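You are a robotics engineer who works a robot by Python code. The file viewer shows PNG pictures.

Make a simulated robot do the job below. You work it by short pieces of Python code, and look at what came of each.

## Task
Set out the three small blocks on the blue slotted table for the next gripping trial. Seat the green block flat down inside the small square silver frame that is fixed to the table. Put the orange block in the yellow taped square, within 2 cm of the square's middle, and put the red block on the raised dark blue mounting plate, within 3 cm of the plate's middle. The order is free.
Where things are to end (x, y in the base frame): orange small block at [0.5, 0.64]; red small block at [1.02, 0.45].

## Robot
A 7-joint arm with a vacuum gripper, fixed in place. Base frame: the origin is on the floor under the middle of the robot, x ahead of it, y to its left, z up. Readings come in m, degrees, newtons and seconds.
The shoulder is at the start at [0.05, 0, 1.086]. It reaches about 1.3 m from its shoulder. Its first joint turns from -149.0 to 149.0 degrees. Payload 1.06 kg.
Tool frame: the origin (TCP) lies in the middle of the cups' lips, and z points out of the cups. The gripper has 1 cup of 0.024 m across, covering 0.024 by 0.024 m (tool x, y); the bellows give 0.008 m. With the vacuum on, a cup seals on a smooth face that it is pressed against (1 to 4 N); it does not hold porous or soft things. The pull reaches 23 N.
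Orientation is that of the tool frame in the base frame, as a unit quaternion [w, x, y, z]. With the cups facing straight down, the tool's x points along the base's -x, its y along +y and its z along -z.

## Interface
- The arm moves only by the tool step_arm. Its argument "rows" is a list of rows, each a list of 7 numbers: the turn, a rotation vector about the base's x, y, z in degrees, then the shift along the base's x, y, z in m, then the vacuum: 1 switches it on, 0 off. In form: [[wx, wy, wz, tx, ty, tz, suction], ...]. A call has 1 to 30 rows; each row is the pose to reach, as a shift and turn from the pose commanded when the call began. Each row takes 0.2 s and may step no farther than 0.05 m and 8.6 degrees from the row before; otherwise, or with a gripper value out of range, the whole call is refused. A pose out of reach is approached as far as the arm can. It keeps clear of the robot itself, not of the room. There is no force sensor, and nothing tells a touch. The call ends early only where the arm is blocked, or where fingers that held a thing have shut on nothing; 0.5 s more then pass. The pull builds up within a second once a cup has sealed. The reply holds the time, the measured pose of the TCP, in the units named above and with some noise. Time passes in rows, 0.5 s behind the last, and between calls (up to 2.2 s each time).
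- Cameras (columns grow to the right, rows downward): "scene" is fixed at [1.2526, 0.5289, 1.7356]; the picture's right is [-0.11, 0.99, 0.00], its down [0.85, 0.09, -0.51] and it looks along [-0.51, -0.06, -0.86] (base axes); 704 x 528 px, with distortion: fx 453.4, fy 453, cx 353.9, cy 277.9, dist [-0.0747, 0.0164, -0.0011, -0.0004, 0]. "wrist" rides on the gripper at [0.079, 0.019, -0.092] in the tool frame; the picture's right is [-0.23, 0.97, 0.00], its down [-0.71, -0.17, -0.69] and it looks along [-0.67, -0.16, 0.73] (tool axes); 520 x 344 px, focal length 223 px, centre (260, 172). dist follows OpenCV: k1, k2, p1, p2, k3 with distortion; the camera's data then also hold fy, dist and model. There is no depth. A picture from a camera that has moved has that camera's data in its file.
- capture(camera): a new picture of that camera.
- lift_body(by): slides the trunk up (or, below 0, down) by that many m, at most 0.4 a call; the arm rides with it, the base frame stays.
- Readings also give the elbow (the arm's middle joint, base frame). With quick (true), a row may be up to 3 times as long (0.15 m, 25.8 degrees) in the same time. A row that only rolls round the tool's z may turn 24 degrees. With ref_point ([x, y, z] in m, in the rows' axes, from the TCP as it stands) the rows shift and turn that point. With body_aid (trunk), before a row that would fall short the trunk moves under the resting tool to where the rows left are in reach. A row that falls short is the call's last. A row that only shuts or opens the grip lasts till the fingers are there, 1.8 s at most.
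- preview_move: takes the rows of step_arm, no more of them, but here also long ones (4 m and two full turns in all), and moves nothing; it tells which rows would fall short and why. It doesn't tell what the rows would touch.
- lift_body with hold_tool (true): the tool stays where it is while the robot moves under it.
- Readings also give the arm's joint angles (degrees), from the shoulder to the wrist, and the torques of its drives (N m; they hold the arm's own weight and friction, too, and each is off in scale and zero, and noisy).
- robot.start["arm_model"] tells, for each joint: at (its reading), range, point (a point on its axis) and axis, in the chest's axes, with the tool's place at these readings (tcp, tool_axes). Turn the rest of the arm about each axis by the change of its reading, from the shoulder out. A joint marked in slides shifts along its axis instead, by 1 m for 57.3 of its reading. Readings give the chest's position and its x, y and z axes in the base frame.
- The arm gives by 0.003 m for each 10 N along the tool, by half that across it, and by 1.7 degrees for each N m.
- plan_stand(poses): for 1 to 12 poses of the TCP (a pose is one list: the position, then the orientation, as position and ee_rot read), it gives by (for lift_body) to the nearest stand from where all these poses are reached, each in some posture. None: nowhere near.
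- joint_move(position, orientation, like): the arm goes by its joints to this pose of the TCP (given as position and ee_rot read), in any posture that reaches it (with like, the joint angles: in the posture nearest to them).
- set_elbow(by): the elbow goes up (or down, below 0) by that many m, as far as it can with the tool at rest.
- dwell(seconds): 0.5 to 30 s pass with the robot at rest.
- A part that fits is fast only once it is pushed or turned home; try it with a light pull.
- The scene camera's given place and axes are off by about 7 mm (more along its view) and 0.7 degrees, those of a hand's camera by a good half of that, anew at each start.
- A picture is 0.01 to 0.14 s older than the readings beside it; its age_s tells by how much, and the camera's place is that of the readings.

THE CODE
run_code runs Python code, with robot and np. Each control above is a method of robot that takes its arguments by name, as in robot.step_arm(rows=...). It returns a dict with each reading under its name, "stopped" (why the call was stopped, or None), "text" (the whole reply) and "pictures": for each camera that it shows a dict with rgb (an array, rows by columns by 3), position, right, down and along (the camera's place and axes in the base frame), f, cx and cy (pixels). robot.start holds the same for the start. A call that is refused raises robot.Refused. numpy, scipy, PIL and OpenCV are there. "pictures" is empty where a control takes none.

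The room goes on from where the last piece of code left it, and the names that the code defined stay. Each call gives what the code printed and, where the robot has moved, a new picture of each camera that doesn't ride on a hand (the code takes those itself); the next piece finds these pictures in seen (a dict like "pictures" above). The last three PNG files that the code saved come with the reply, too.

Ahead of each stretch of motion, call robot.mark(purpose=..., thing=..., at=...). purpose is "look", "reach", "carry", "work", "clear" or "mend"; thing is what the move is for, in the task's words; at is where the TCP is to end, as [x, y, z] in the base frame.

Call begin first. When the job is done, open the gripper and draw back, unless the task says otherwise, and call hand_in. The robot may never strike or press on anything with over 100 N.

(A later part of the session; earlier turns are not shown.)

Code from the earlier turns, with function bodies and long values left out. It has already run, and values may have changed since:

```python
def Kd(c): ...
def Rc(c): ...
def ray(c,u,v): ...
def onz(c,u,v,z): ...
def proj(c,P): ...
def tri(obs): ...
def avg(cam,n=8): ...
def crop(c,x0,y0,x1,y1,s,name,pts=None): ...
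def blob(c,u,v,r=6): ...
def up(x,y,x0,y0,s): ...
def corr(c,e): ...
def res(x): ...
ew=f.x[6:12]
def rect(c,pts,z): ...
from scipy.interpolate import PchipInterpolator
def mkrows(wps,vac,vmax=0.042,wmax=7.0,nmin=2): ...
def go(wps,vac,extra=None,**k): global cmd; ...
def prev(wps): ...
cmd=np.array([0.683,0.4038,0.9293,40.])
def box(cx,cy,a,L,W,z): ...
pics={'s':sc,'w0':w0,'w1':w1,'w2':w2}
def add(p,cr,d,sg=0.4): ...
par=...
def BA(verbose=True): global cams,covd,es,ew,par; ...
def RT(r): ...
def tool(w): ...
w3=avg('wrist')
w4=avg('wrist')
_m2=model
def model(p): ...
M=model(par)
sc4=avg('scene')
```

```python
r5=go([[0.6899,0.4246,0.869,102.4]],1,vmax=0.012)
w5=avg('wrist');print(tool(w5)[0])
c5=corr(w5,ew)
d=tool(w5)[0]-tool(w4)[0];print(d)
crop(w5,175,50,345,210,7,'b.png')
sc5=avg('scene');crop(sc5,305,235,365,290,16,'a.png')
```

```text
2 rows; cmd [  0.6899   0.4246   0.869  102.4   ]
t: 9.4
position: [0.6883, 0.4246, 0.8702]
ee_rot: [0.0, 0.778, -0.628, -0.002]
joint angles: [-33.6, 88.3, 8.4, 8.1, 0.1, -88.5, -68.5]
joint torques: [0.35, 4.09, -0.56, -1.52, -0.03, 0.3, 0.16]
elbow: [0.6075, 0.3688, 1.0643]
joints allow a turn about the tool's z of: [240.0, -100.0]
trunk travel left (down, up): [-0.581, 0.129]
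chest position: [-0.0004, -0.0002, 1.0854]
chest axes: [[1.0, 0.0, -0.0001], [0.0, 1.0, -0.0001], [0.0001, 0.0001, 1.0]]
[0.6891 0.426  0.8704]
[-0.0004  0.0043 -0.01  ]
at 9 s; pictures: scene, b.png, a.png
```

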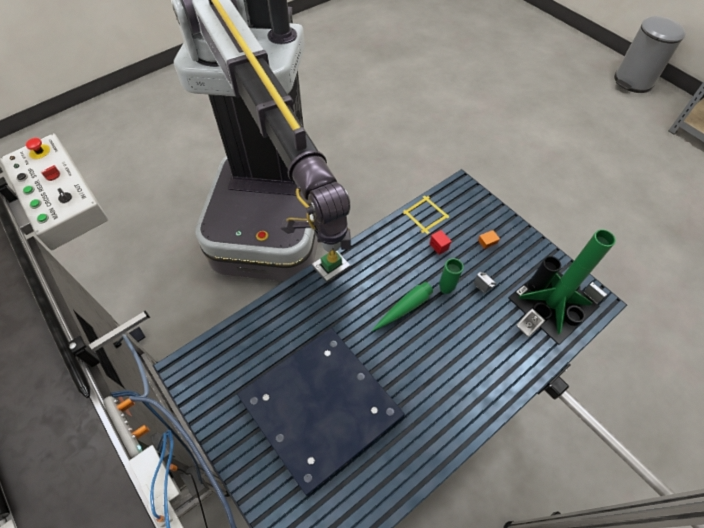

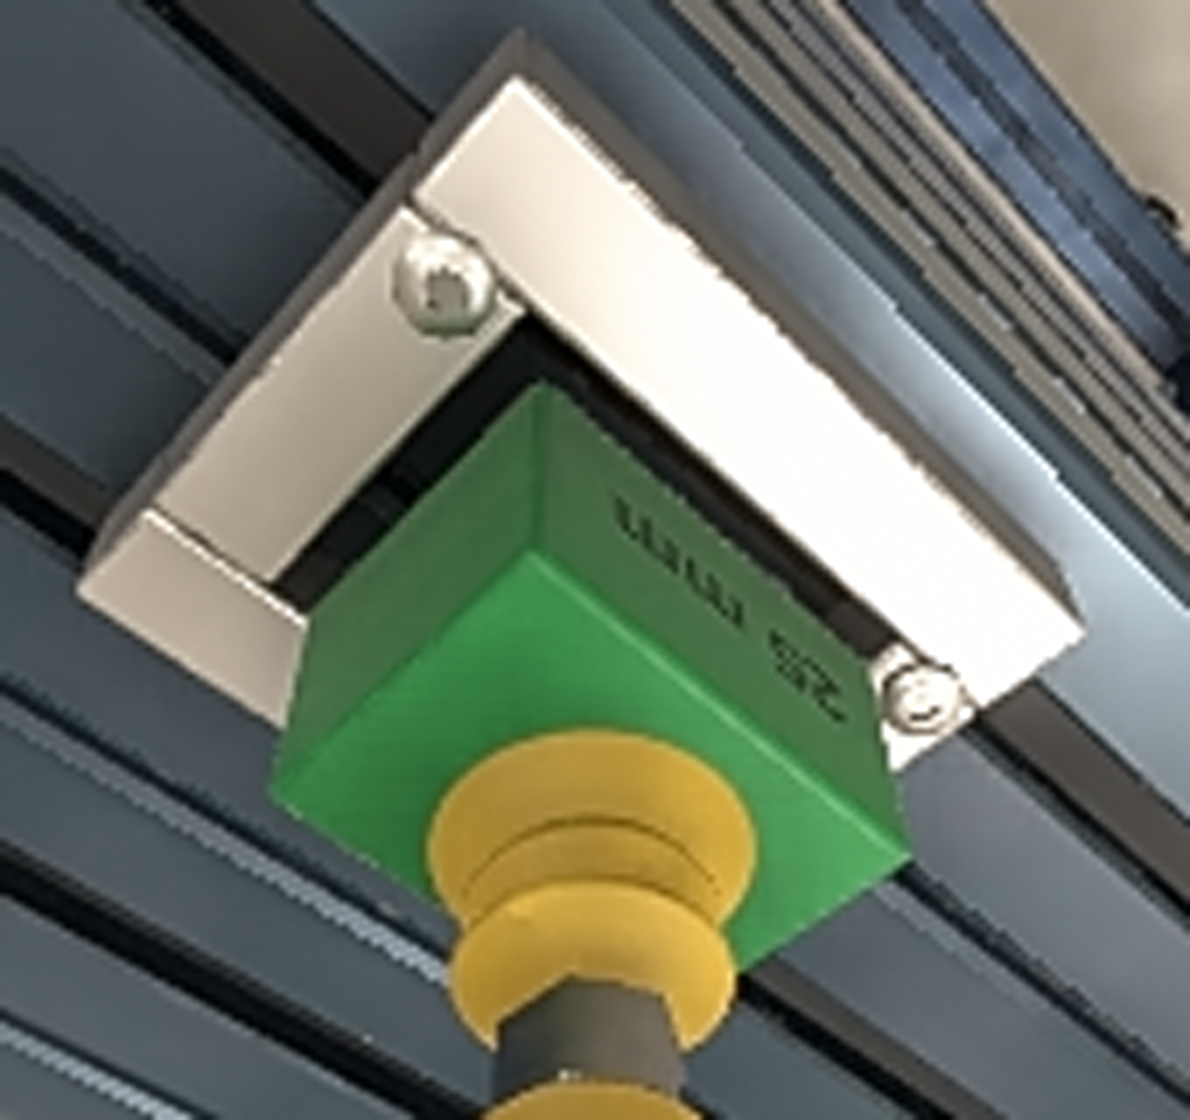

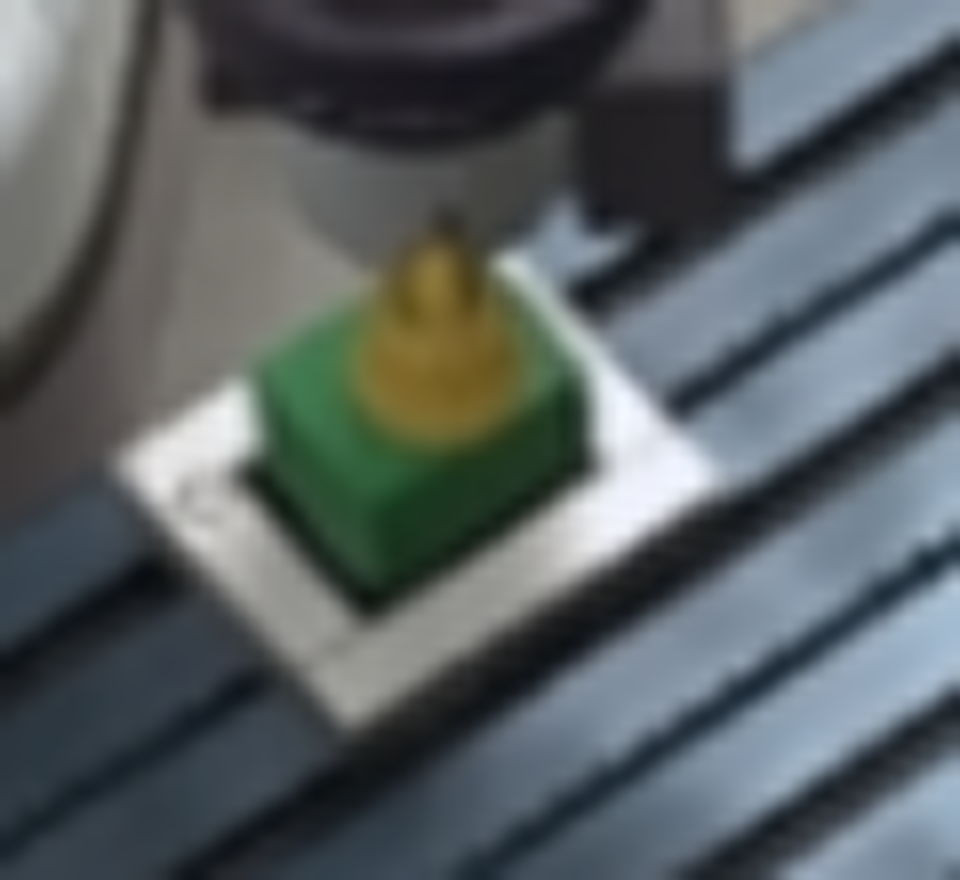

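```python
pics['w5']=w5
add('w5',(175,50,7),{'FO0':(515,74),'FO1':(1088,632),'FO3':(76,590),'FI0':(527,309),'FI3':(270,584),'FI1':(893,643),'FO0b':(520,26)})
add('w5',(175,50,7),{'J0':(535,551),'J1':(914,855),'J3':(267,798),'J0b':(543,379),'J3b':(309,619),'J1b':(870,669)})
par.update(jx=.689,jy=.423,ja=135,jz=.875)
_m3=model
def model(p):
    M=_m3(p)
    for i,q in enumerate(box(p['jx'],p['jy'],p['ja'],p['gL'],p['gW'],p['jz'])): M[f'J{i}']=q;M[f'J{i}b']=q-[0,0,p['gH']]
    return M
BA()
print(par['jx']-par['fx'],par['jy']-par['fy'],par['ja']-par['fa'],par['jz']-par['gH']-par['zt'])
print(r5['pictures'].keys())
w5b=avg('wrist');print(tool(w5b)[0],np.abs(w5b['rgb'].astype(float)-w5['rgb']).mean())
crop(w5b,175,50,345,210,7,'b.png',proj(cams['w5'],[v for k,v in model(par).items() if k[0]=='F' and len(k)==3]))
```

```text
cost 53.97338795476866 278
zt=0.8369(0.0013), gx=0.6862(0.0005), gy=0.4947(0.0006), ga=82.8245(0.2231), gL=0.0391(0.0002), gW=0.0296(0.0002), gH=0.0241(0.0002), fx=0.6886(0.0005), fy=0.4219(0.0005), fa=134.9889(0.1497), fL=0.0443(0.0002), fW=0.0337(0.0002), fB=0.0119(0.0001), fH=0.0106(0.0003), rx=0.5987(0.0008), ry=0.6720(0.0011), ra=130.0500(0.7058), rH=0.0346(0.0003), ox=0.5690(0.0023), oy=0.7920(0.0016), oa=122.6606(1.1976), oH=0.0187(0.0027), tx=0.5011(0.0011), ty=0.6370(0.0012), ta=134.6172(0.5108), tL=0.0744(0.0007), pz=0.8588(0.0014), p0x=0.9107(0.0010), p0y=0.4464(0.0008), p1x=1.0173(0.0012), p1y=0.3404(0.0010), p2x=1.1232(0.0014), p2y=0.4467(0.0012), p3x=0.8885(0.0009), p3y=0.4558(0.0009), hx=0.6896(0.0005), hy=0.4197(0.0007), ha=134.9146(0.2997), hz=0.8854(0.0014), jx=0.6881(0.0005), jy=0.4228(0.0007), ja=134.6238(0.2998), jz=0.8750(0.0014)
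[[-0.0024 -0.0059  0.0118  0.0026 -0.      0.0032]
 [-0.0096 -0.0006 -0.0028  0.0005  0.0004 -0.0004]
 [-0.0005  0.      0.0001 -0.0001 -0.0001 -0.0001]
 [-0.0005  0.0003  0.0005 -0.0005  0.0003  0.0001]
 [ 0.0004 -0.0007 -0.0003  0.0004  0.0001 -0.0001]
 [-0.0004 -0.0001 -0.0005  0.0004 -0.0002  0.0001]
 [ 0.0006  0.0008 -0.0002 -0.0007  0.0003  0.0001]
 [-0.0004 -0.0004  0.0002  0.0003 -0.0006 -0.0002]]
('w4', 'FO1') [-0.5605  1.0253]
-0.0004701101152867482 0.0009210157246398176 -0.36516732200294655 0.014037176812367713
dict_keys([])
[0.6891 0.426  0.8704] 0.3249608676207513
at 9 s; pictures: b.png
```

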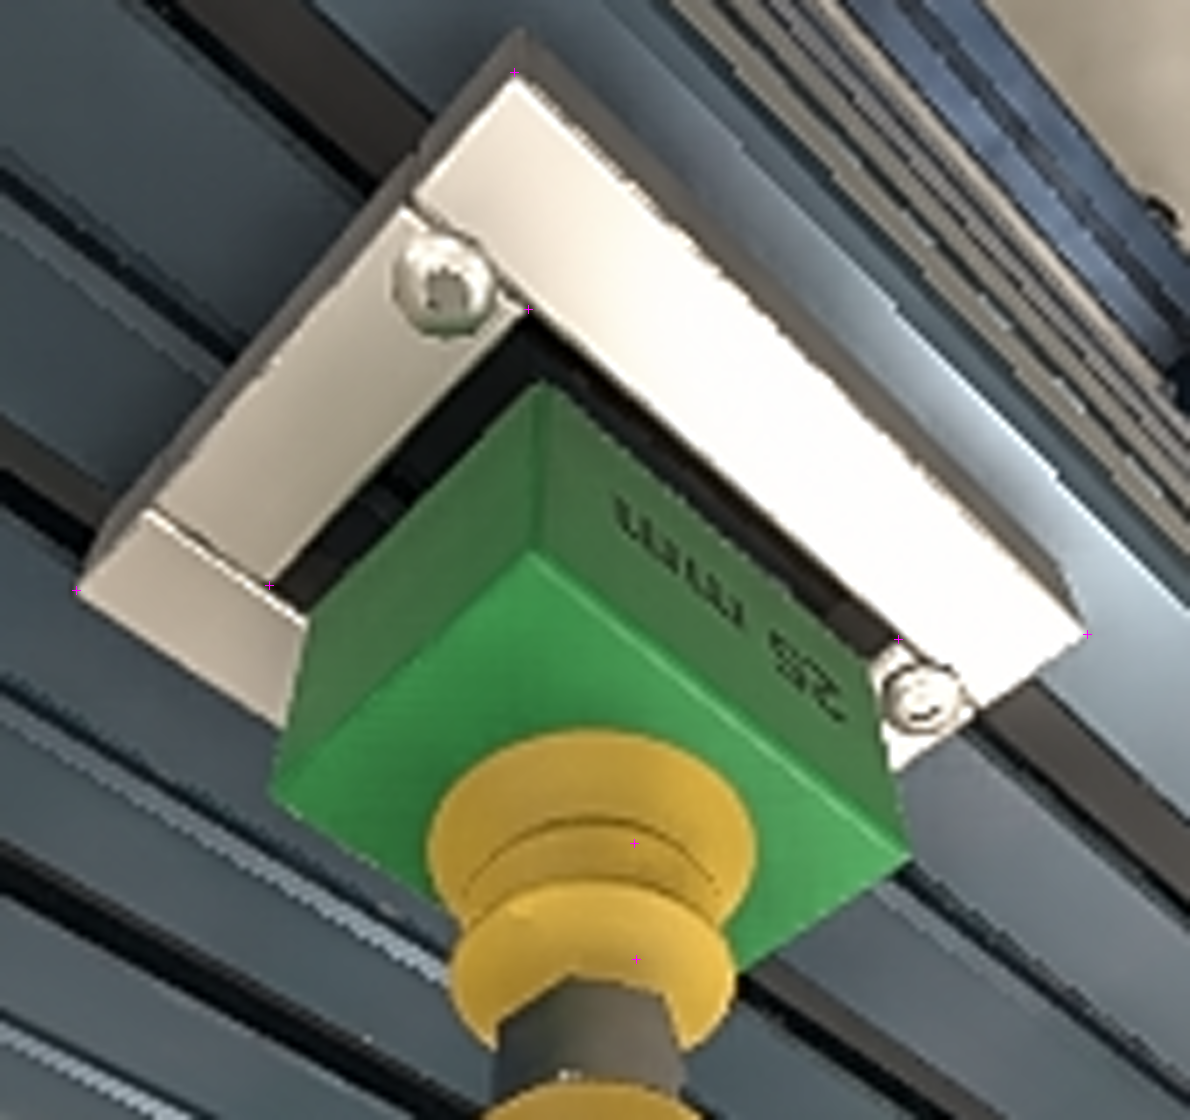

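```python
r6=go([[0.6902,0.4242,0.865,102.6],[0.6902,0.4242,0.854,102.6]],1,vmax=0.007)
w6=avg('wrist');print(tool(w6)[0])
crop(w6,175,50,345,210,7,'b.png')
sc6=avg('scene');crop(sc6,305,235,365,290,16,'a.png')
```

```text
4 rows; cmd [  0.6902   0.4242   0.854  102.6   ]
t: 10.4
position: [0.6898, 0.4235, 0.8574]
ee_rot: [0.001, 0.78, -0.625, 0.0]
joint angles: [-33.5, 87.3, 8.5, 8.1, 0.1, -87.4, -69.1]
joint torques: [1.41, -0.08, 0.42, -0.43, -0.09, 0.21, 0.21]
elbow: [0.608, 0.3687, 1.0555]
joints allow a turn about the tool's z of: [240.0, -100.0]
trunk travel left (down, up): [-0.581, 0.129]
chest position: [-0.0007, -0.0004, 1.0855]
chest axes: [[1.0, 0.0, 0.0003], [0.0, 1.0, 0.0001], [-0.0003, -0.0001, 1.0]]
[0.6886 0.424  0.8569]
at 10 s; pictures: scene, b.png, a.png
```

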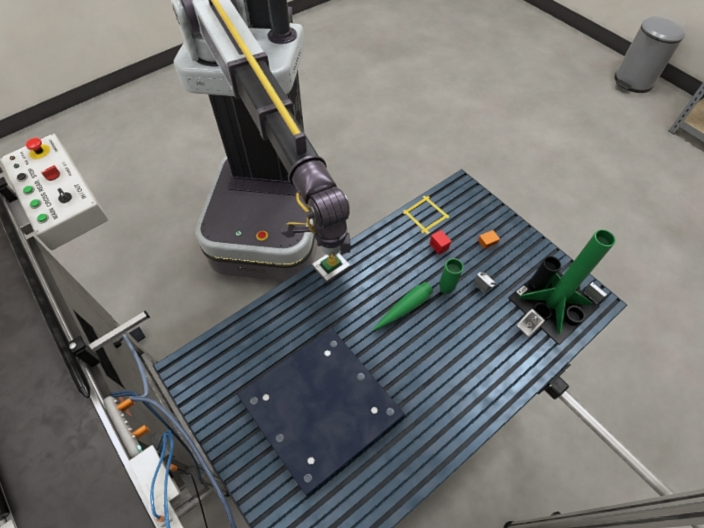

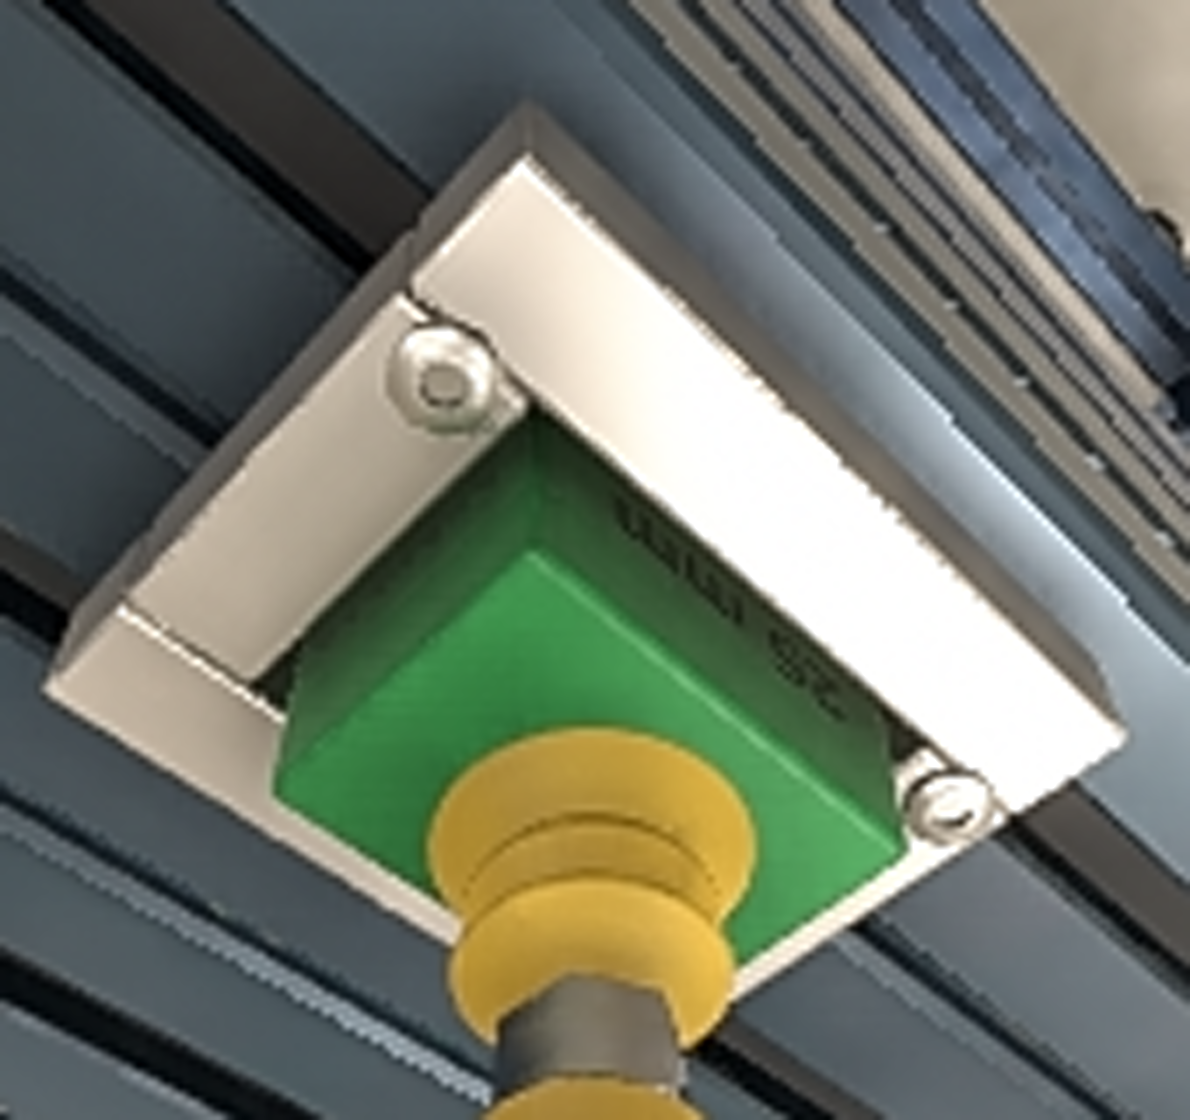

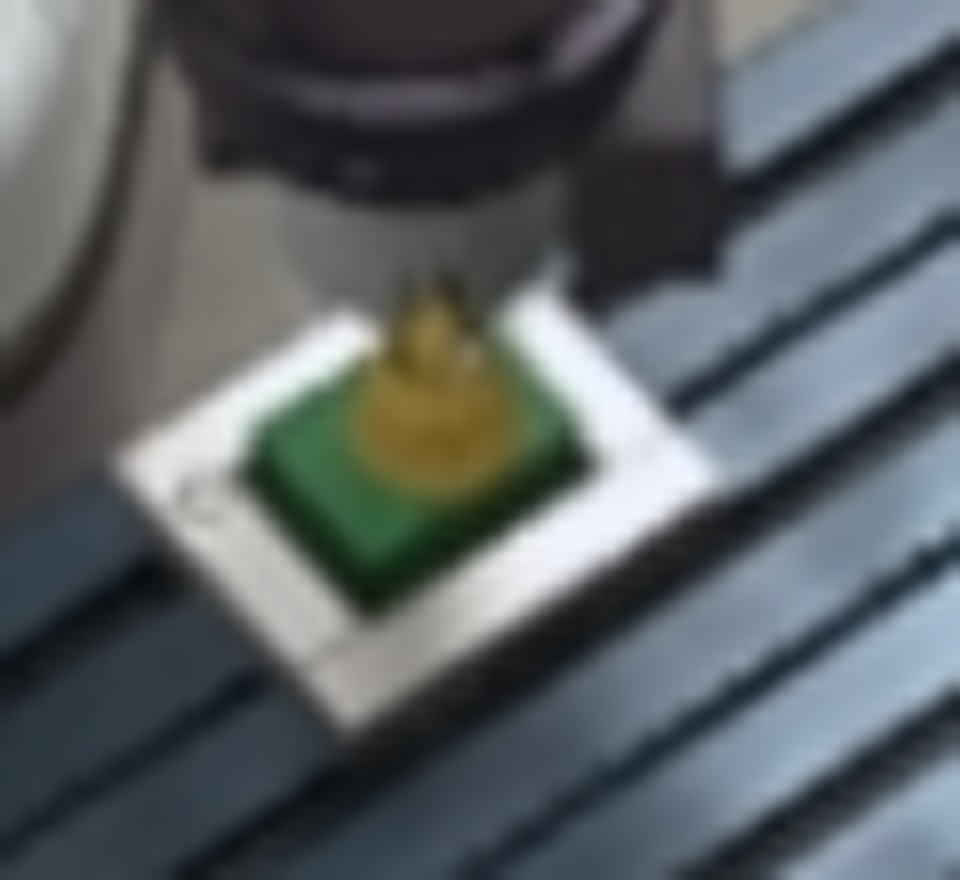

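```python
pics['w6']=w6
add('w6',(175,50,7),{'FO0':(525,153),'FO1':(1131,737),'FO3':(42,689),'FI0':(532,402),'FI3':(250,685),'FI1':(920,746),'FO0b':(529,97)})
add('w6',(175,50,7),{'K0':(535,548),'K1':(914,851),'K3':(268,795)})
par.update(kx=.689,ky=.423,ka=135,kz=.861)
_m4=model
def model(p):
    M=_m4(p)
    for i,q in enumerate(box(p['kx'],p['ky'],p['ka'],p['gL'],p['gW'],p['kz'])): M[f'K{i}']=q
    return M
BA()
print(par['kx']-par['fx'],par['ky']-par['fy'],par['ka']-par['fa'],par['kz']-par['gH']-par['zt'])
print('tube top',tri([(cams['s'],453.5,265.5),(cams['w2'],431,331.5),(cams['w1'],497,282.5)]))
print('rocket base',onz(cams['s'],556,303,.85),'cone',onz(cams['s'],373,330,.85),onz(cams['s'],428,288,.857))
print('plate mid',(par['p0x']+par['p2x'])/2,(par['p0y']+par['p2y'])/2, rect(cams['s'],[(237.5,393),(332,328),(404,413),(308,492)],par['pz']))
```

```text
cost 60.136214724107944 304
zt=0.8369(0.0013), gx=0.6862(0.0005), gy=0.4945(0.0006), ga=82.8220(0.2229), gL=0.0391(0.0002), gW=0.0296(0.0002), gH=0.0241(0.0002), fx=0.6885(0.0004), fy=0.4218(0.0005), fa=134.9861(0.1457), fL=0.0442(0.0002), fW=0.0337(0.0002), fB=0.0119(0.0001), fH=0.0106(0.0002), rx=0.5987(0.0008), ry=0.6718(0.0011), ra=130.0478(0.7066), rH=0.0346(0.0003), ox=0.5690(0.0023), oy=0.7917(0.0015), oa=122.6568(1.1971), oH=0.0186(0.0027), tx=0.5011(0.0010), ty=0.6368(0.0012), ta=134.6121(0.5107), tL=0.0744(0.0007), pz=0.8589(0.0014), p0x=0.9106(0.0009), p0y=0.4463(0.0008), p1x=1.0171(0.0011), p1y=0.3403(0.0010), p2x=1.1231(0.0014), p2y=0.4465(0.0012), p3x=0.8884(0.0009), p3y=0.4557(0.0009), hx=0.6896(0.0004), hy=0.4195(0.0006), ha=134.9165(0.2993), hz=0.8854(0.0014), jx=0.6880(0.0004), jy=0.4227(0.0006), ja=134.6268(0.2997), jz=0.8751(0.0014), kx=0.6884(0.0004), ky=0.4218(0.0007), ka=135.2781(0.3769), kz=0.8610(0.0014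)
[[-0.0025 -0.0059  0.0117  0.0024  0.      0.0035]
 [-0.0096 -0.0007 -0.0029  0.0004  0.0004 -0.0004]
 [-0.0005  0.0001  0.0002 -0.0001 -0.0001 -0.0001]
 [-0.0005  0.0003  0.0004 -0.0005  0.0002  0.0001]
 [ 0.0004 -0.0006 -0.0003  0.0004  0.0001 -0.0002]
 [-0.0004 -0.0001 -0.0005  0.0004 -0.0002  0.0001]
 [ 0.0006  0.0008 -0.0002 -0.0006  0.0003  0.    ]
 [-0.0004 -0.0005  0.0003  0.0005 -0.0006 -0.0004]
 [ 0.0002  0.     -0.0001 -0.0004  0.0001  0.0005]]
-0.00011460147645991903 5.4169741577791974e-05 0.291988873842115 -1.8649776326373768e-05
tube top (array([0.7133, 0.6899, 0.9304]), [array([-0. ,  0.1]), array([-0.7,  0.2]), array([ 1. , -0.1])])
rocket base [0.7313 0.9378 0.85  ] cone [0.8447 0.535  0.85  ] [0.7311 0.6475 0.857 ]
plate mid 1.0168712391269865 0.44639862859118956 (array([1.0161, 0.4484, 0.8589]), array([0.2309, 0.229 , 0.2273, 0.2317]), array([ 134.4885,   45.1182,  -44.8467, -134.007 ]))
at 10 s; pictures: none, as the robot has not moved
```

```python
def release(wps,**k):
    global cmd
    rows=[[0,0,0,0,0,0,0]]*3+mkrows(wps,0,**k)
    r=robot.step_arm(rows=rows);cmd=np.array(wps[-1],float);print(r['text']);return r
robot.mark(purpose='clear',thing='green block',at=[0.689,0.428,0.895])
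r7=release([[0.6902,0.4242,0.872,102.6],[0.689,0.428,0.895,102.6]],vmax=0.025)
w7=avg('wrist',4)
crop(w7,130,20,390,240,4,'c.png')
g=w7['rgb'][170:180,285:295].mean((0,1));print(g)
if r7['stopped'] is None and not (g[1]>1.5*g[0] and g[1]>1.3*g[2]):
    robot.mark(purpose='reach',thing='orange block',at=[0.569,0.792,0.852])
    r8=go([[0.655,0.53,0.925,102.6],[0.588,0.72,0.92,102.6],[0.570,0.7915,0.878,102.6]],0)
    w8=avg('wrist');print(tool(w8)[0])
    crop(w8,0,0,520,344,3,'a.png');crop(w8,200,85,320,185,10,'b.png')
```

```text
t: 12.2
position: [0.6892, 0.4259, 0.894]
ee_rot: [0.001, 0.78, -0.625, 0.0]
joint angles: [-33.7, 90.1, 8.4, 8.1, 0.1, -90.2, -68.9]
joint torques: [0.28, 21.83, 1.11, -1.43, -0.11, 0.19, 0.19]
elbow: [0.6041, 0.3715, 1.0856]
joints allow a turn about the tool's z of: [240.0, -100.0]
trunk travel left (down, up): [-0.581, 0.129]
chest position: [-0.0005, -0.0003, 1.0854]
chest axes: [[1.0, 0.0, 0.0001], [0.0, 1.0, 0.0], [-0.0001, 0.0, 1.0]]
[67.85 71.06 72.14]
12 rows; cmd [  0.57     0.7915   0.878  102.6   ]
t: 15.1
position: [0.5698, 0.7929, 0.8775]
ee_rot: [0.001, 0.78, -0.625, 0.0]
joint angles: [-56.6, 89.0, 13.6, 13.3, 0.1, -89.1, -46.0]
joint torques: [1.14, 28.16, -0.4, -2.22, 0.03, 0.27, 0.11]
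elbow: [0.5148, 0.7099, 1.0729]
joints allow a turn about the tool's z of: [210.0, -120.0]
trunk travel left (down, up): [-0.581, 0.129]
chest position: [-0.0003, -0.0001, 1.0854]
chest axes: [[1.0, 0.0, -0.0001], [0.0, 1.0, -0.0002], [0.0001, 0.0002, 1.0]]
[0.5707 0.7927 0.8775]
at 15 s; pictures: scene, c.png, a.png, b.png
```

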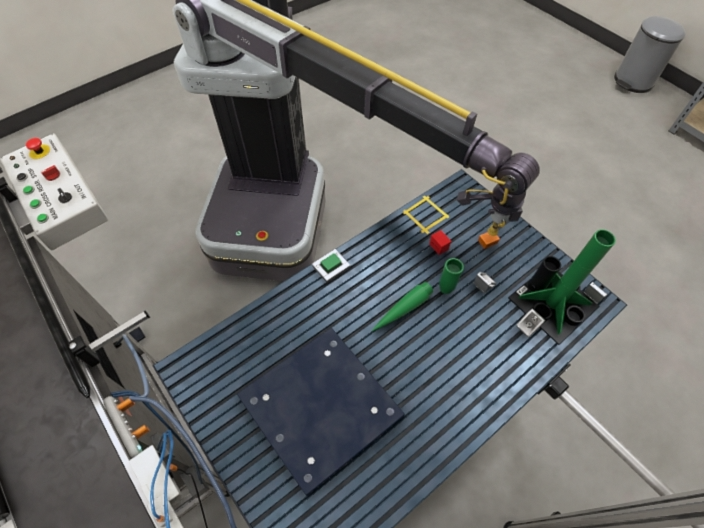

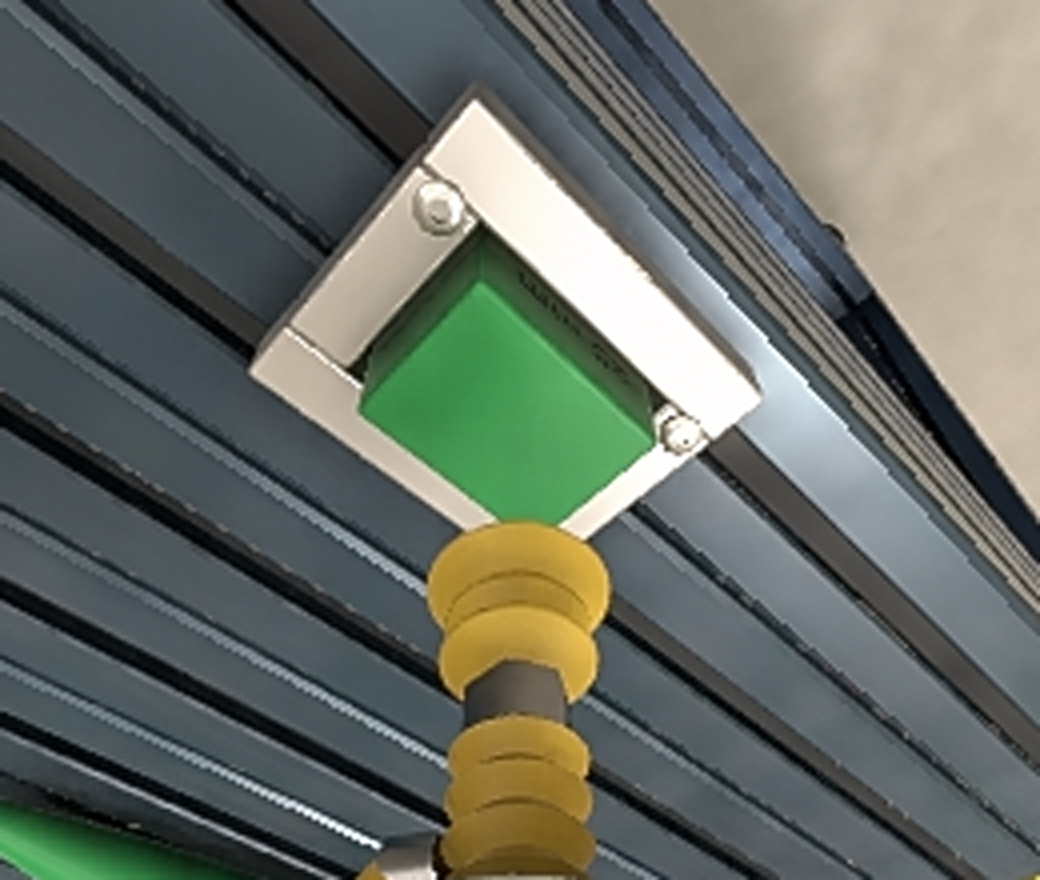

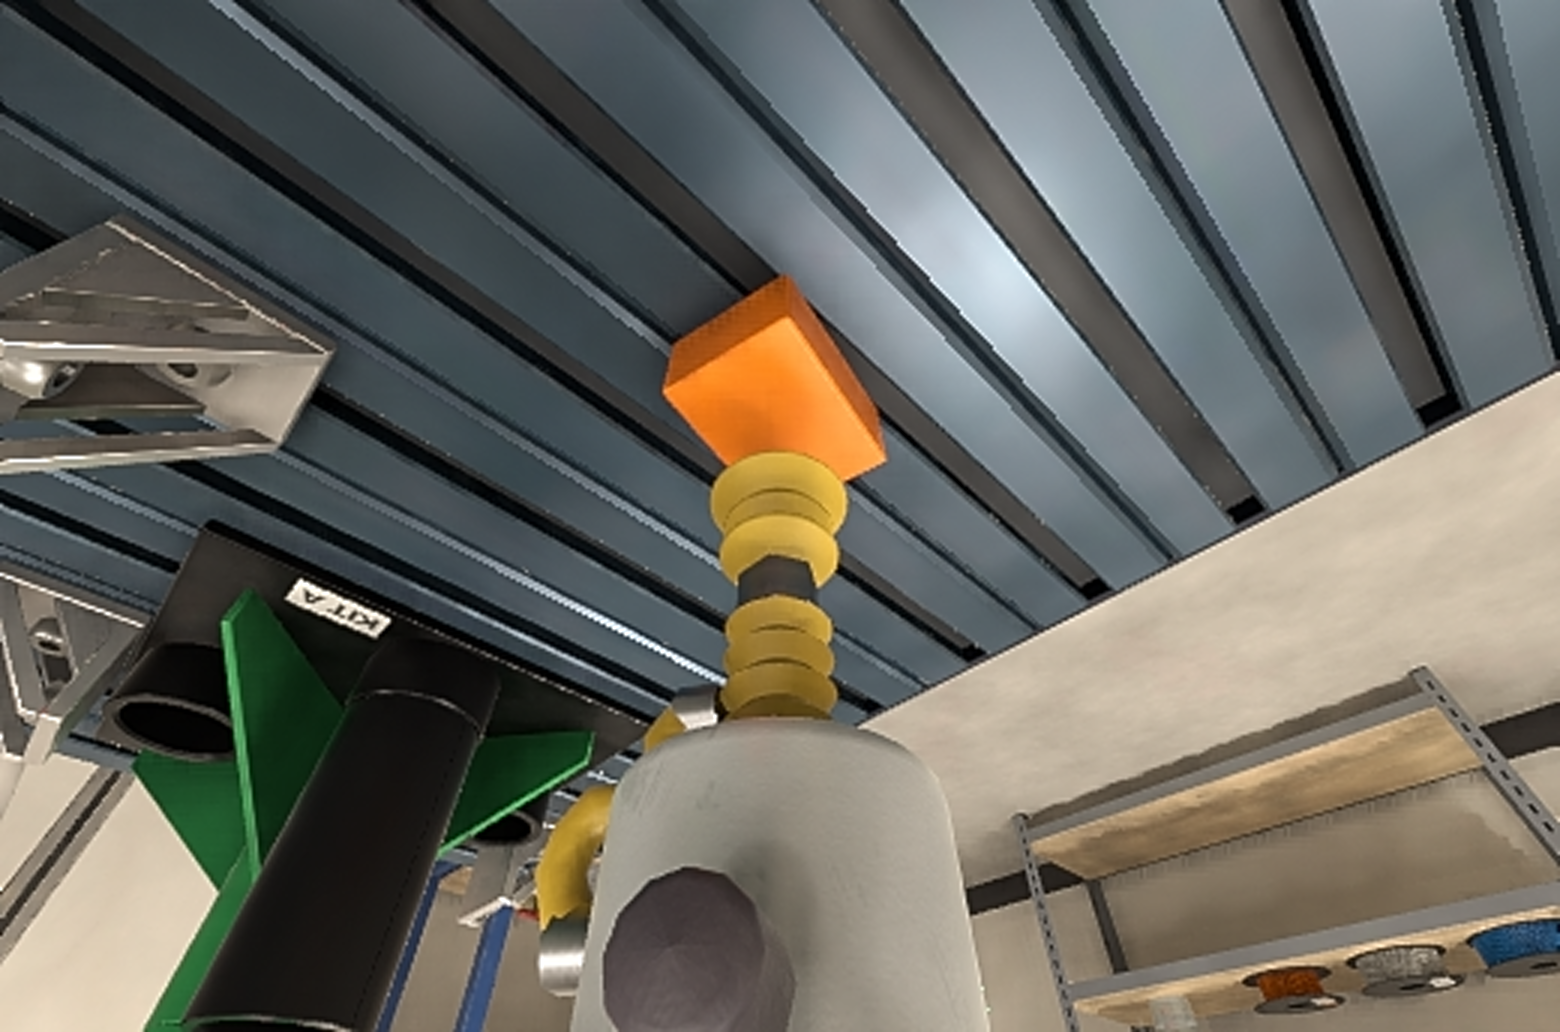

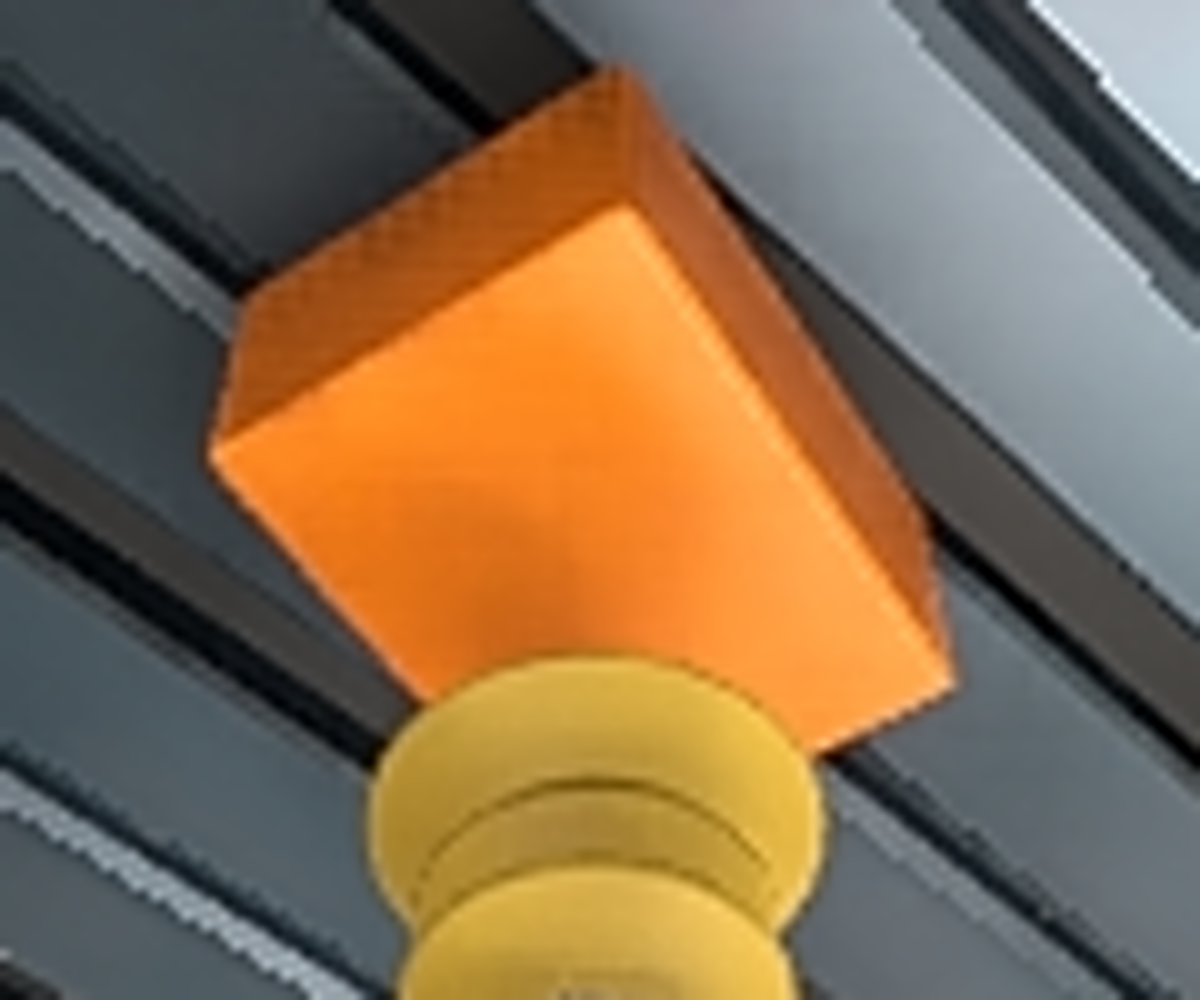

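```python
pics['w8']=w8
add('w8',(200,85,10),{'O0':(632,203),'O1':(960,686),'O3':(206,457),'O0b':(622,55),'O3b':(243,297),'O1b':(925,518)})
_m5=model
def model(p):
    M=_m5(p)
    for i,q in enumerate(box(p['ox'],p['oy'],p['oa'],p['gL'],p['gW'],p['zt']+p['oH'])): M[f'O{i}']=q;M[f'O{i}b']=q-[0,0,p['oH']]
    return M
BA()
print(rect(corr(w8,ew),[up(*p,200,85,10) for p in [(960,686),(206,457)]],par['zt']+par['oH']))
```

```text
cost 63.973623745517 322
zt=0.8369(0.0012), gx=0.6863(0.0004), gy=0.4946(0.0005), ga=82.7861(0.2115), gL=0.0393(0.0002), gW=0.0296(0.0002), gH=0.0241(0.0002), fx=0.6886(0.0004), fy=0.4218(0.0005), fa=134.9536(0.1280), fL=0.0442(0.0002), fW=0.0337(0.0001), fB=0.0119(0.0001), fH=0.0106(0.0002), rx=0.5989(0.0007), ry=0.6720(0.0009), ra=129.9940(0.6983), rH=0.0346(0.0003), ox=0.5702(0.0007), oy=0.7916(0.0008), oa=121.6919(0.3174), oH=0.0195(0.0004), tx=0.5012(0.0009), ty=0.6370(0.0010), ta=134.5716(0.5026), tL=0.0744(0.0007), pz=0.8588(0.0013), p0x=0.9108(0.0008), p0y=0.4462(0.0008), p1x=1.0172(0.0010), p1y=0.3401(0.0009), p2x=1.1232(0.0012), p2y=0.4463(0.0011), p3x=0.8886(0.0008), p3y=0.4556(0.0008), hx=0.6897(0.0004), hy=0.4198(0.0006), ha=134.8923(0.2891), hz=0.8851(0.0014), jx=0.6881(0.0004), jy=0.4229(0.0006), ja=134.6041(0.2914), jz=0.8747(0.0014), kx=0.6885(0.0004), ky=0.4221(0.0007), ka=135.2548(0.3696), kz=0.8607(0.0014)
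[[-0.0027 -0.0057  0.0109  0.0027  0.0003  0.0034]
 [-0.0097 -0.0005 -0.0034  0.0004  0.0004 -0.0003]
 [-0.0006  0.0001  0.0002 -0.0001 -0.0001 -0.0001]
 [-0.0004  0.0003  0.0004 -0.0005  0.0003  0.    ]
 [ 0.0004 -0.0005 -0.0003  0.0004  0.0002 -0.0002]
 [-0.0003 -0.0001 -0.0006  0.0004 -0.0001 -0.0001]
 [ 0.0006  0.0009 -0.0002 -0.0006  0.0003 -0.    ]
 [-0.0004 -0.0005  0.0003  0.0004 -0.0006 -0.0004]
 [ 0.0002  0.0001 -0.0001 -0.0004  0.0001  0.0005]
 [-0.0003 -0.      0.0001  0.0001 -0.0003  0.0003]]
(array([0.5702, 0.7919, 0.8564]), array([0.0497, 0.0497]), array([-21.5593, 158.4407]))
at 15 s; pictures: none, as the robot has not moved
```

```python
r9=go([[0.5702,0.7912,0.8512,102.6]],0,extra=[1,1],vmax=0.012)
w9=avg('wrist',4);print(tool(w9)[0])
crop(w9,190,90,330,220,6,'a.png')
```

```text
6 rows; cmd [  0.5702   0.7912   0.8512 102.6   ]
t: 17.0
position: [0.5705, 0.7911, 0.8527]
ee_rot: [0.001, 0.78, -0.625, 0.0]
joint angles: [-56.6, 87.5, 13.6, 13.3, 0.1, -87.5, -46.0]
joint torques: [0.83, 4.07, -0.46, -1.52, -0.04, 0.2, 0.15]
elbow: [0.518, 0.7072, 1.0489]
joints allow a turn about the tool's z of: [210.0, -120.0]
trunk travel left (down, up): [-0.581, 0.129]
chest position: [-0.0005, -0.0003, 1.0854]
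chest axes: [[1.0, 0.0, 0.0001], [0.0, 1.0, 0.0], [-0.0001, 0.0, 1.0]]
[0.5702 0.7925 0.8519]
at 17 s; pictures: scene, a.png
```

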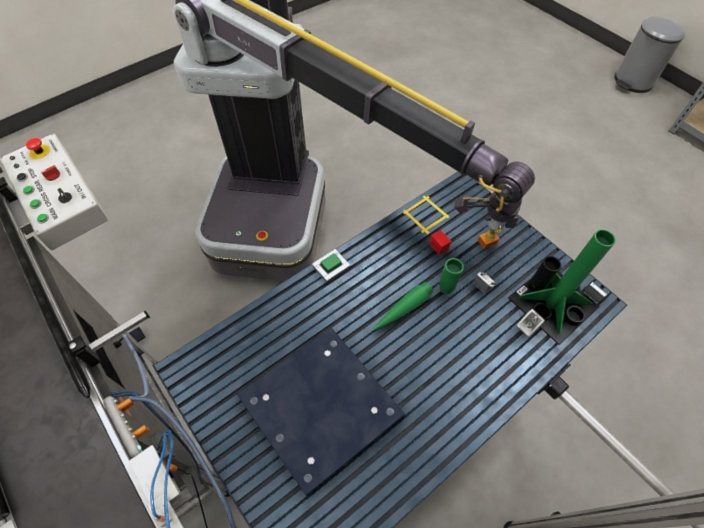

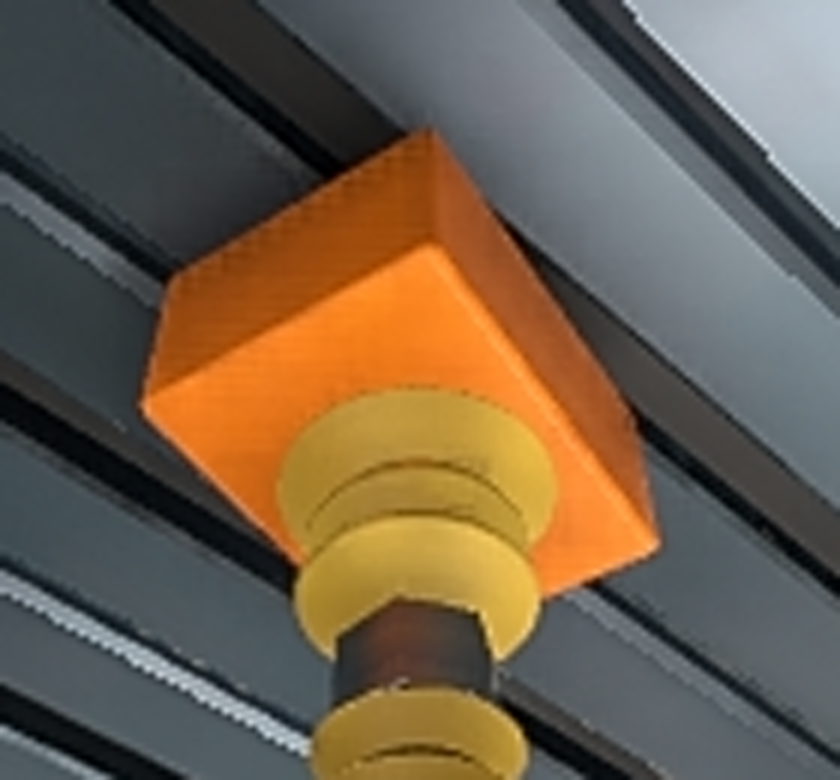

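```python
def mkrows(wps,vac,vmax=0.042,wmax=7.0,nmin=2,rin=2.0,rout=2.0):
    W=np.vstack([cmd]+[np.array(w,float) for w in wps])
    D=np.diff(W,axis=0);L=np.maximum(np.linalg.norm(D[:,:3],axis=1)/vmax,np.abs(D[:,3])/wmax)
    s=np.r_[0,np.cumsum(np.maximum(L,1e-6))]; F=PchipInterpolator(s,W)
    n=max(nmin,int(np.ceil(s[-1])))
    while True:
        k=np.arange(n)+.5; v=np.minimum(1,np.minimum(k/rin,(n-k)/rout)); t=np.cumsum(v)/v.sum()
        Q=F(t*s[-1]); d=np.diff(np.vstack([cmd,Q]),axis=0)
        if np.linalg.norm(d[:,:3],axis=1).max()<=vmax*1.05 and np.abs(d[:,3]).max()<=wmax*1.05: break
        n+=1
    return [[0,0,float(q[3]-cmd[3]),*map(float,q[:3]-cmd[:3]),vac] for q in Q]
robot.mark(purpose='carry',thing='orange block',at=[0.501,0.639,0.851])
r10=go([[0.569,0.789,0.873,102.6],[0.533,0.715,0.898,109],[0.502,0.641,0.873,115.5],[0.5012,0.639,0.8505,115.5]],1,vmax=0.035,rout=4)
w10=avg('wrist',4);print(tool(w10)[0])
crop(w10,100,0,420,260,4,'a.png')
```

```text
11 rows; cmd [  0.5012   0.639    0.8505 115.5   ]
t: 19.6
position: [0.5013, 0.6385, 0.8523]
ee_rot: [0.0, 0.846, -0.533, 0.0]
joint angles: [-54.8, 87.0, 8.8, 8.5, 0.0, -87.0, -60.7]
joint torques: [0.97, -0.42, -0.82, -1.76, 0.03, 0.15, 0.15]
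elbow: [0.4445, 0.5576, 1.0496]
joints allow a turn about the tool's z of: [230.0, -110.0]
trunk travel left (down, up): [-0.581, 0.129]
chest position: [-0.0006, -0.0005, 1.0855]
chest axes: [[1.0, -0.0001, 0.0002], [0.0001, 1.0, 0.0002], [-0.0002, -0.0002, 1.0]]
[0.5002 0.6386 0.853 ]
at 20 s; pictures: scene, a.png
```

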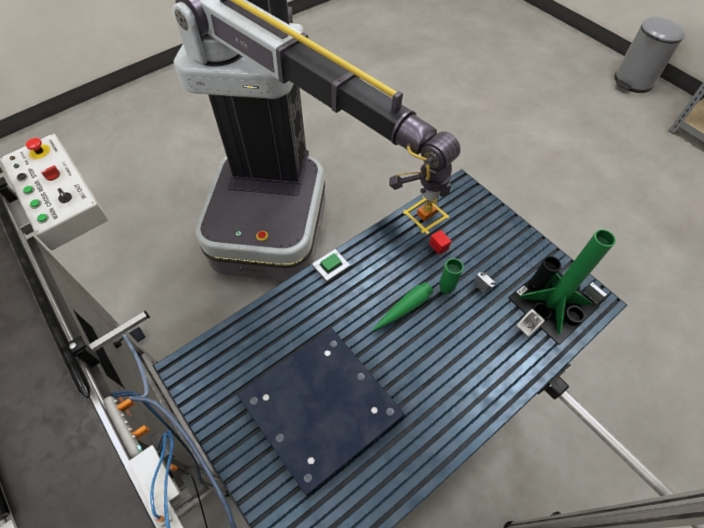

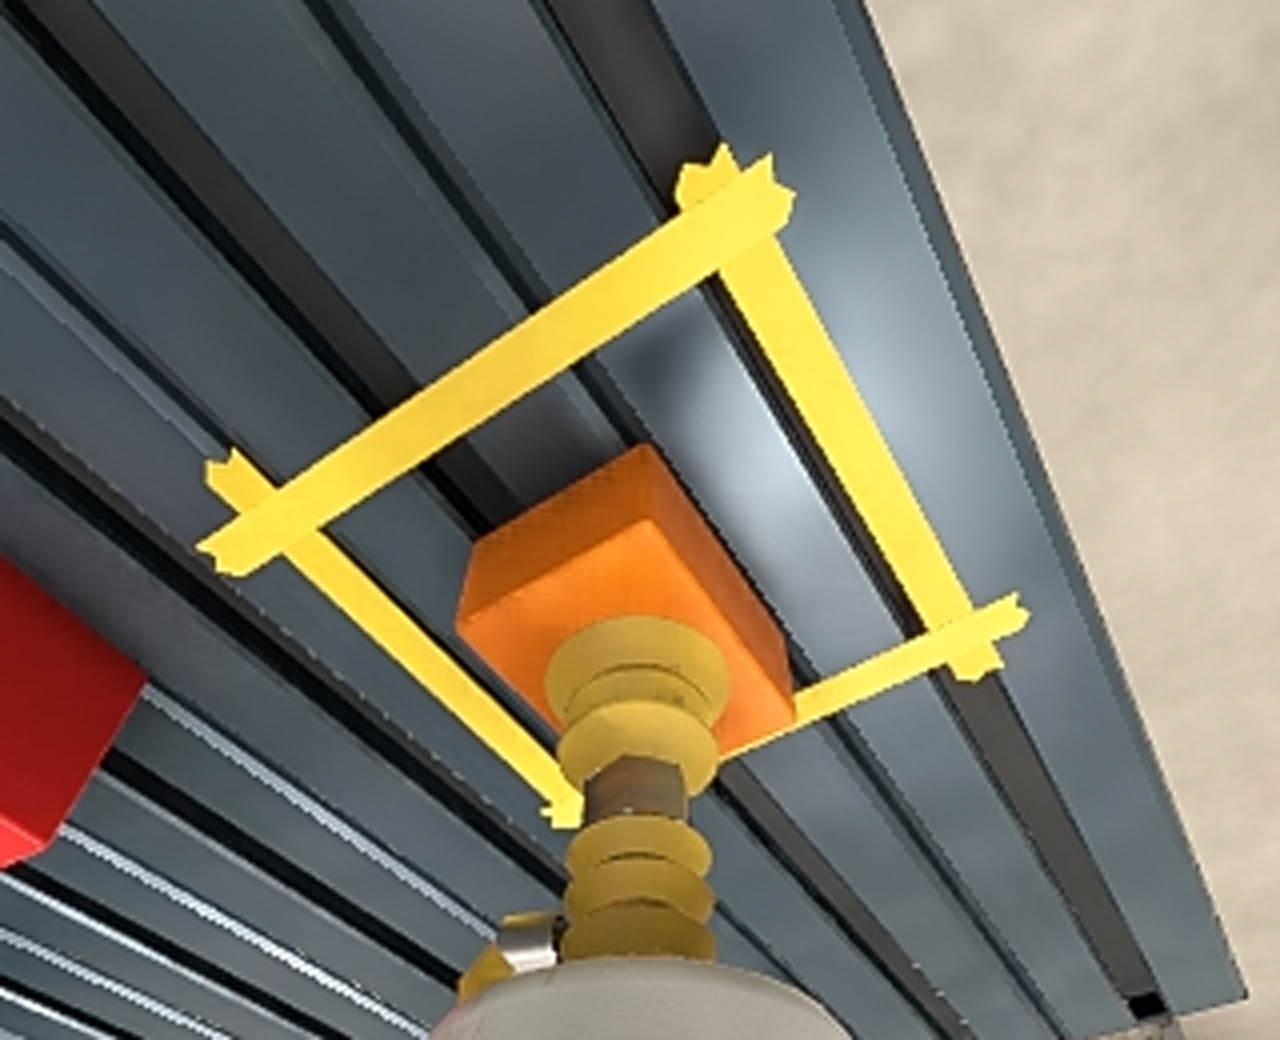

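```python
c=corr(w10,ew)
print(rect(c,[up(*p,100,0,4) for p in [(317,528),(930,630)]],.8369)[0],rect(c,[up(*p,100,0,4) for p in [(455,627),(797,718)]],.8564)[0])
robot.mark(purpose='clear',thing='orange block',at=[0.504,0.640,0.888])
r11=release([[0.5012,0.639,0.868,115.5],[0.504,0.640,0.888,115.5]],vmax=0.025)
w11=avg('wrist',4)
crop(w11,100,0,420,260,3,'c.png')
g=w11['rgb'][170:180,285:295].mean((0,1));print(g)
if r11['stopped'] is None and not (g[0]>1.4*g[1]):
    robot.mark(purpose='reach',thing='red block',at=[0.599,0.672,0.867])
    r12=go([[0.55,0.655,0.908,115.5],[0.599,0.672,0.893,115.5]],0,vmax=0.035)
    w12=avg('wrist');print(tool(w12)[0])
    crop(w12,200,85,320,185,10,'b.png',proj(corr(w12,ew),[v for k,v in model(par).items() if k[0]=='R']))
```

```text
[0.5005 0.6362 0.8369] [0.5008 0.6375 0.8564]
t: 21.6
position: [0.504, 0.6404, 0.8884]
ee_rot: [-0.001, 0.846, -0.533, 0.0]
joint angles: [-54.7, 89.7, 8.9, 8.6, 0.0, -89.6, -60.8]
joint torques: [0.47, 23.59, -0.3, -1.55, -0.05, 0.15, 0.12]
elbow: [0.446, 0.5582, 1.083]
joints allow a turn about the tool's z of: [230.0, -110.0]
trunk travel left (down, up): [-0.581, 0.129]
chest position: [-0.0004, -0.0001, 1.0854]
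chest axes: [[1.0, 0.0, 0.0], [0.0, 1.0, -0.0002], [0.0, 0.0002, 1.0]]
[76.22 79.15 79.59]
5 rows; cmd [  0.599   0.672   0.893 115.5  ]
t: 23.0
position: [0.5983, 0.6741, 0.893]
ee_rot: [0.0, 0.846, -0.533, 0.0]
joint angles: [-50.8, 90.0, 11.3, 11.0, 0.0, -90.0, -64.7]
joint torques: [0.39, 25.73, 0.44, -1.35, -0.06, 0.39, 0.27]
elbow: [0.5355, 0.594, 1.0839]
joints allow a turn about the tool's z of: [230.0, -100.0]
trunk travel left (down, up): [-0.581, 0.129]
chest position: [-0.0004, -0.0001, 1.0854]
chest axes: [[1.0, 0.0, 0.0], [0.0, 1.0, -0.0001], [0.0, 0.0001, 1.0]]
[0.5978 0.6729 0.8927]
at 23 s; pictures: scene, c.png, b.png
```

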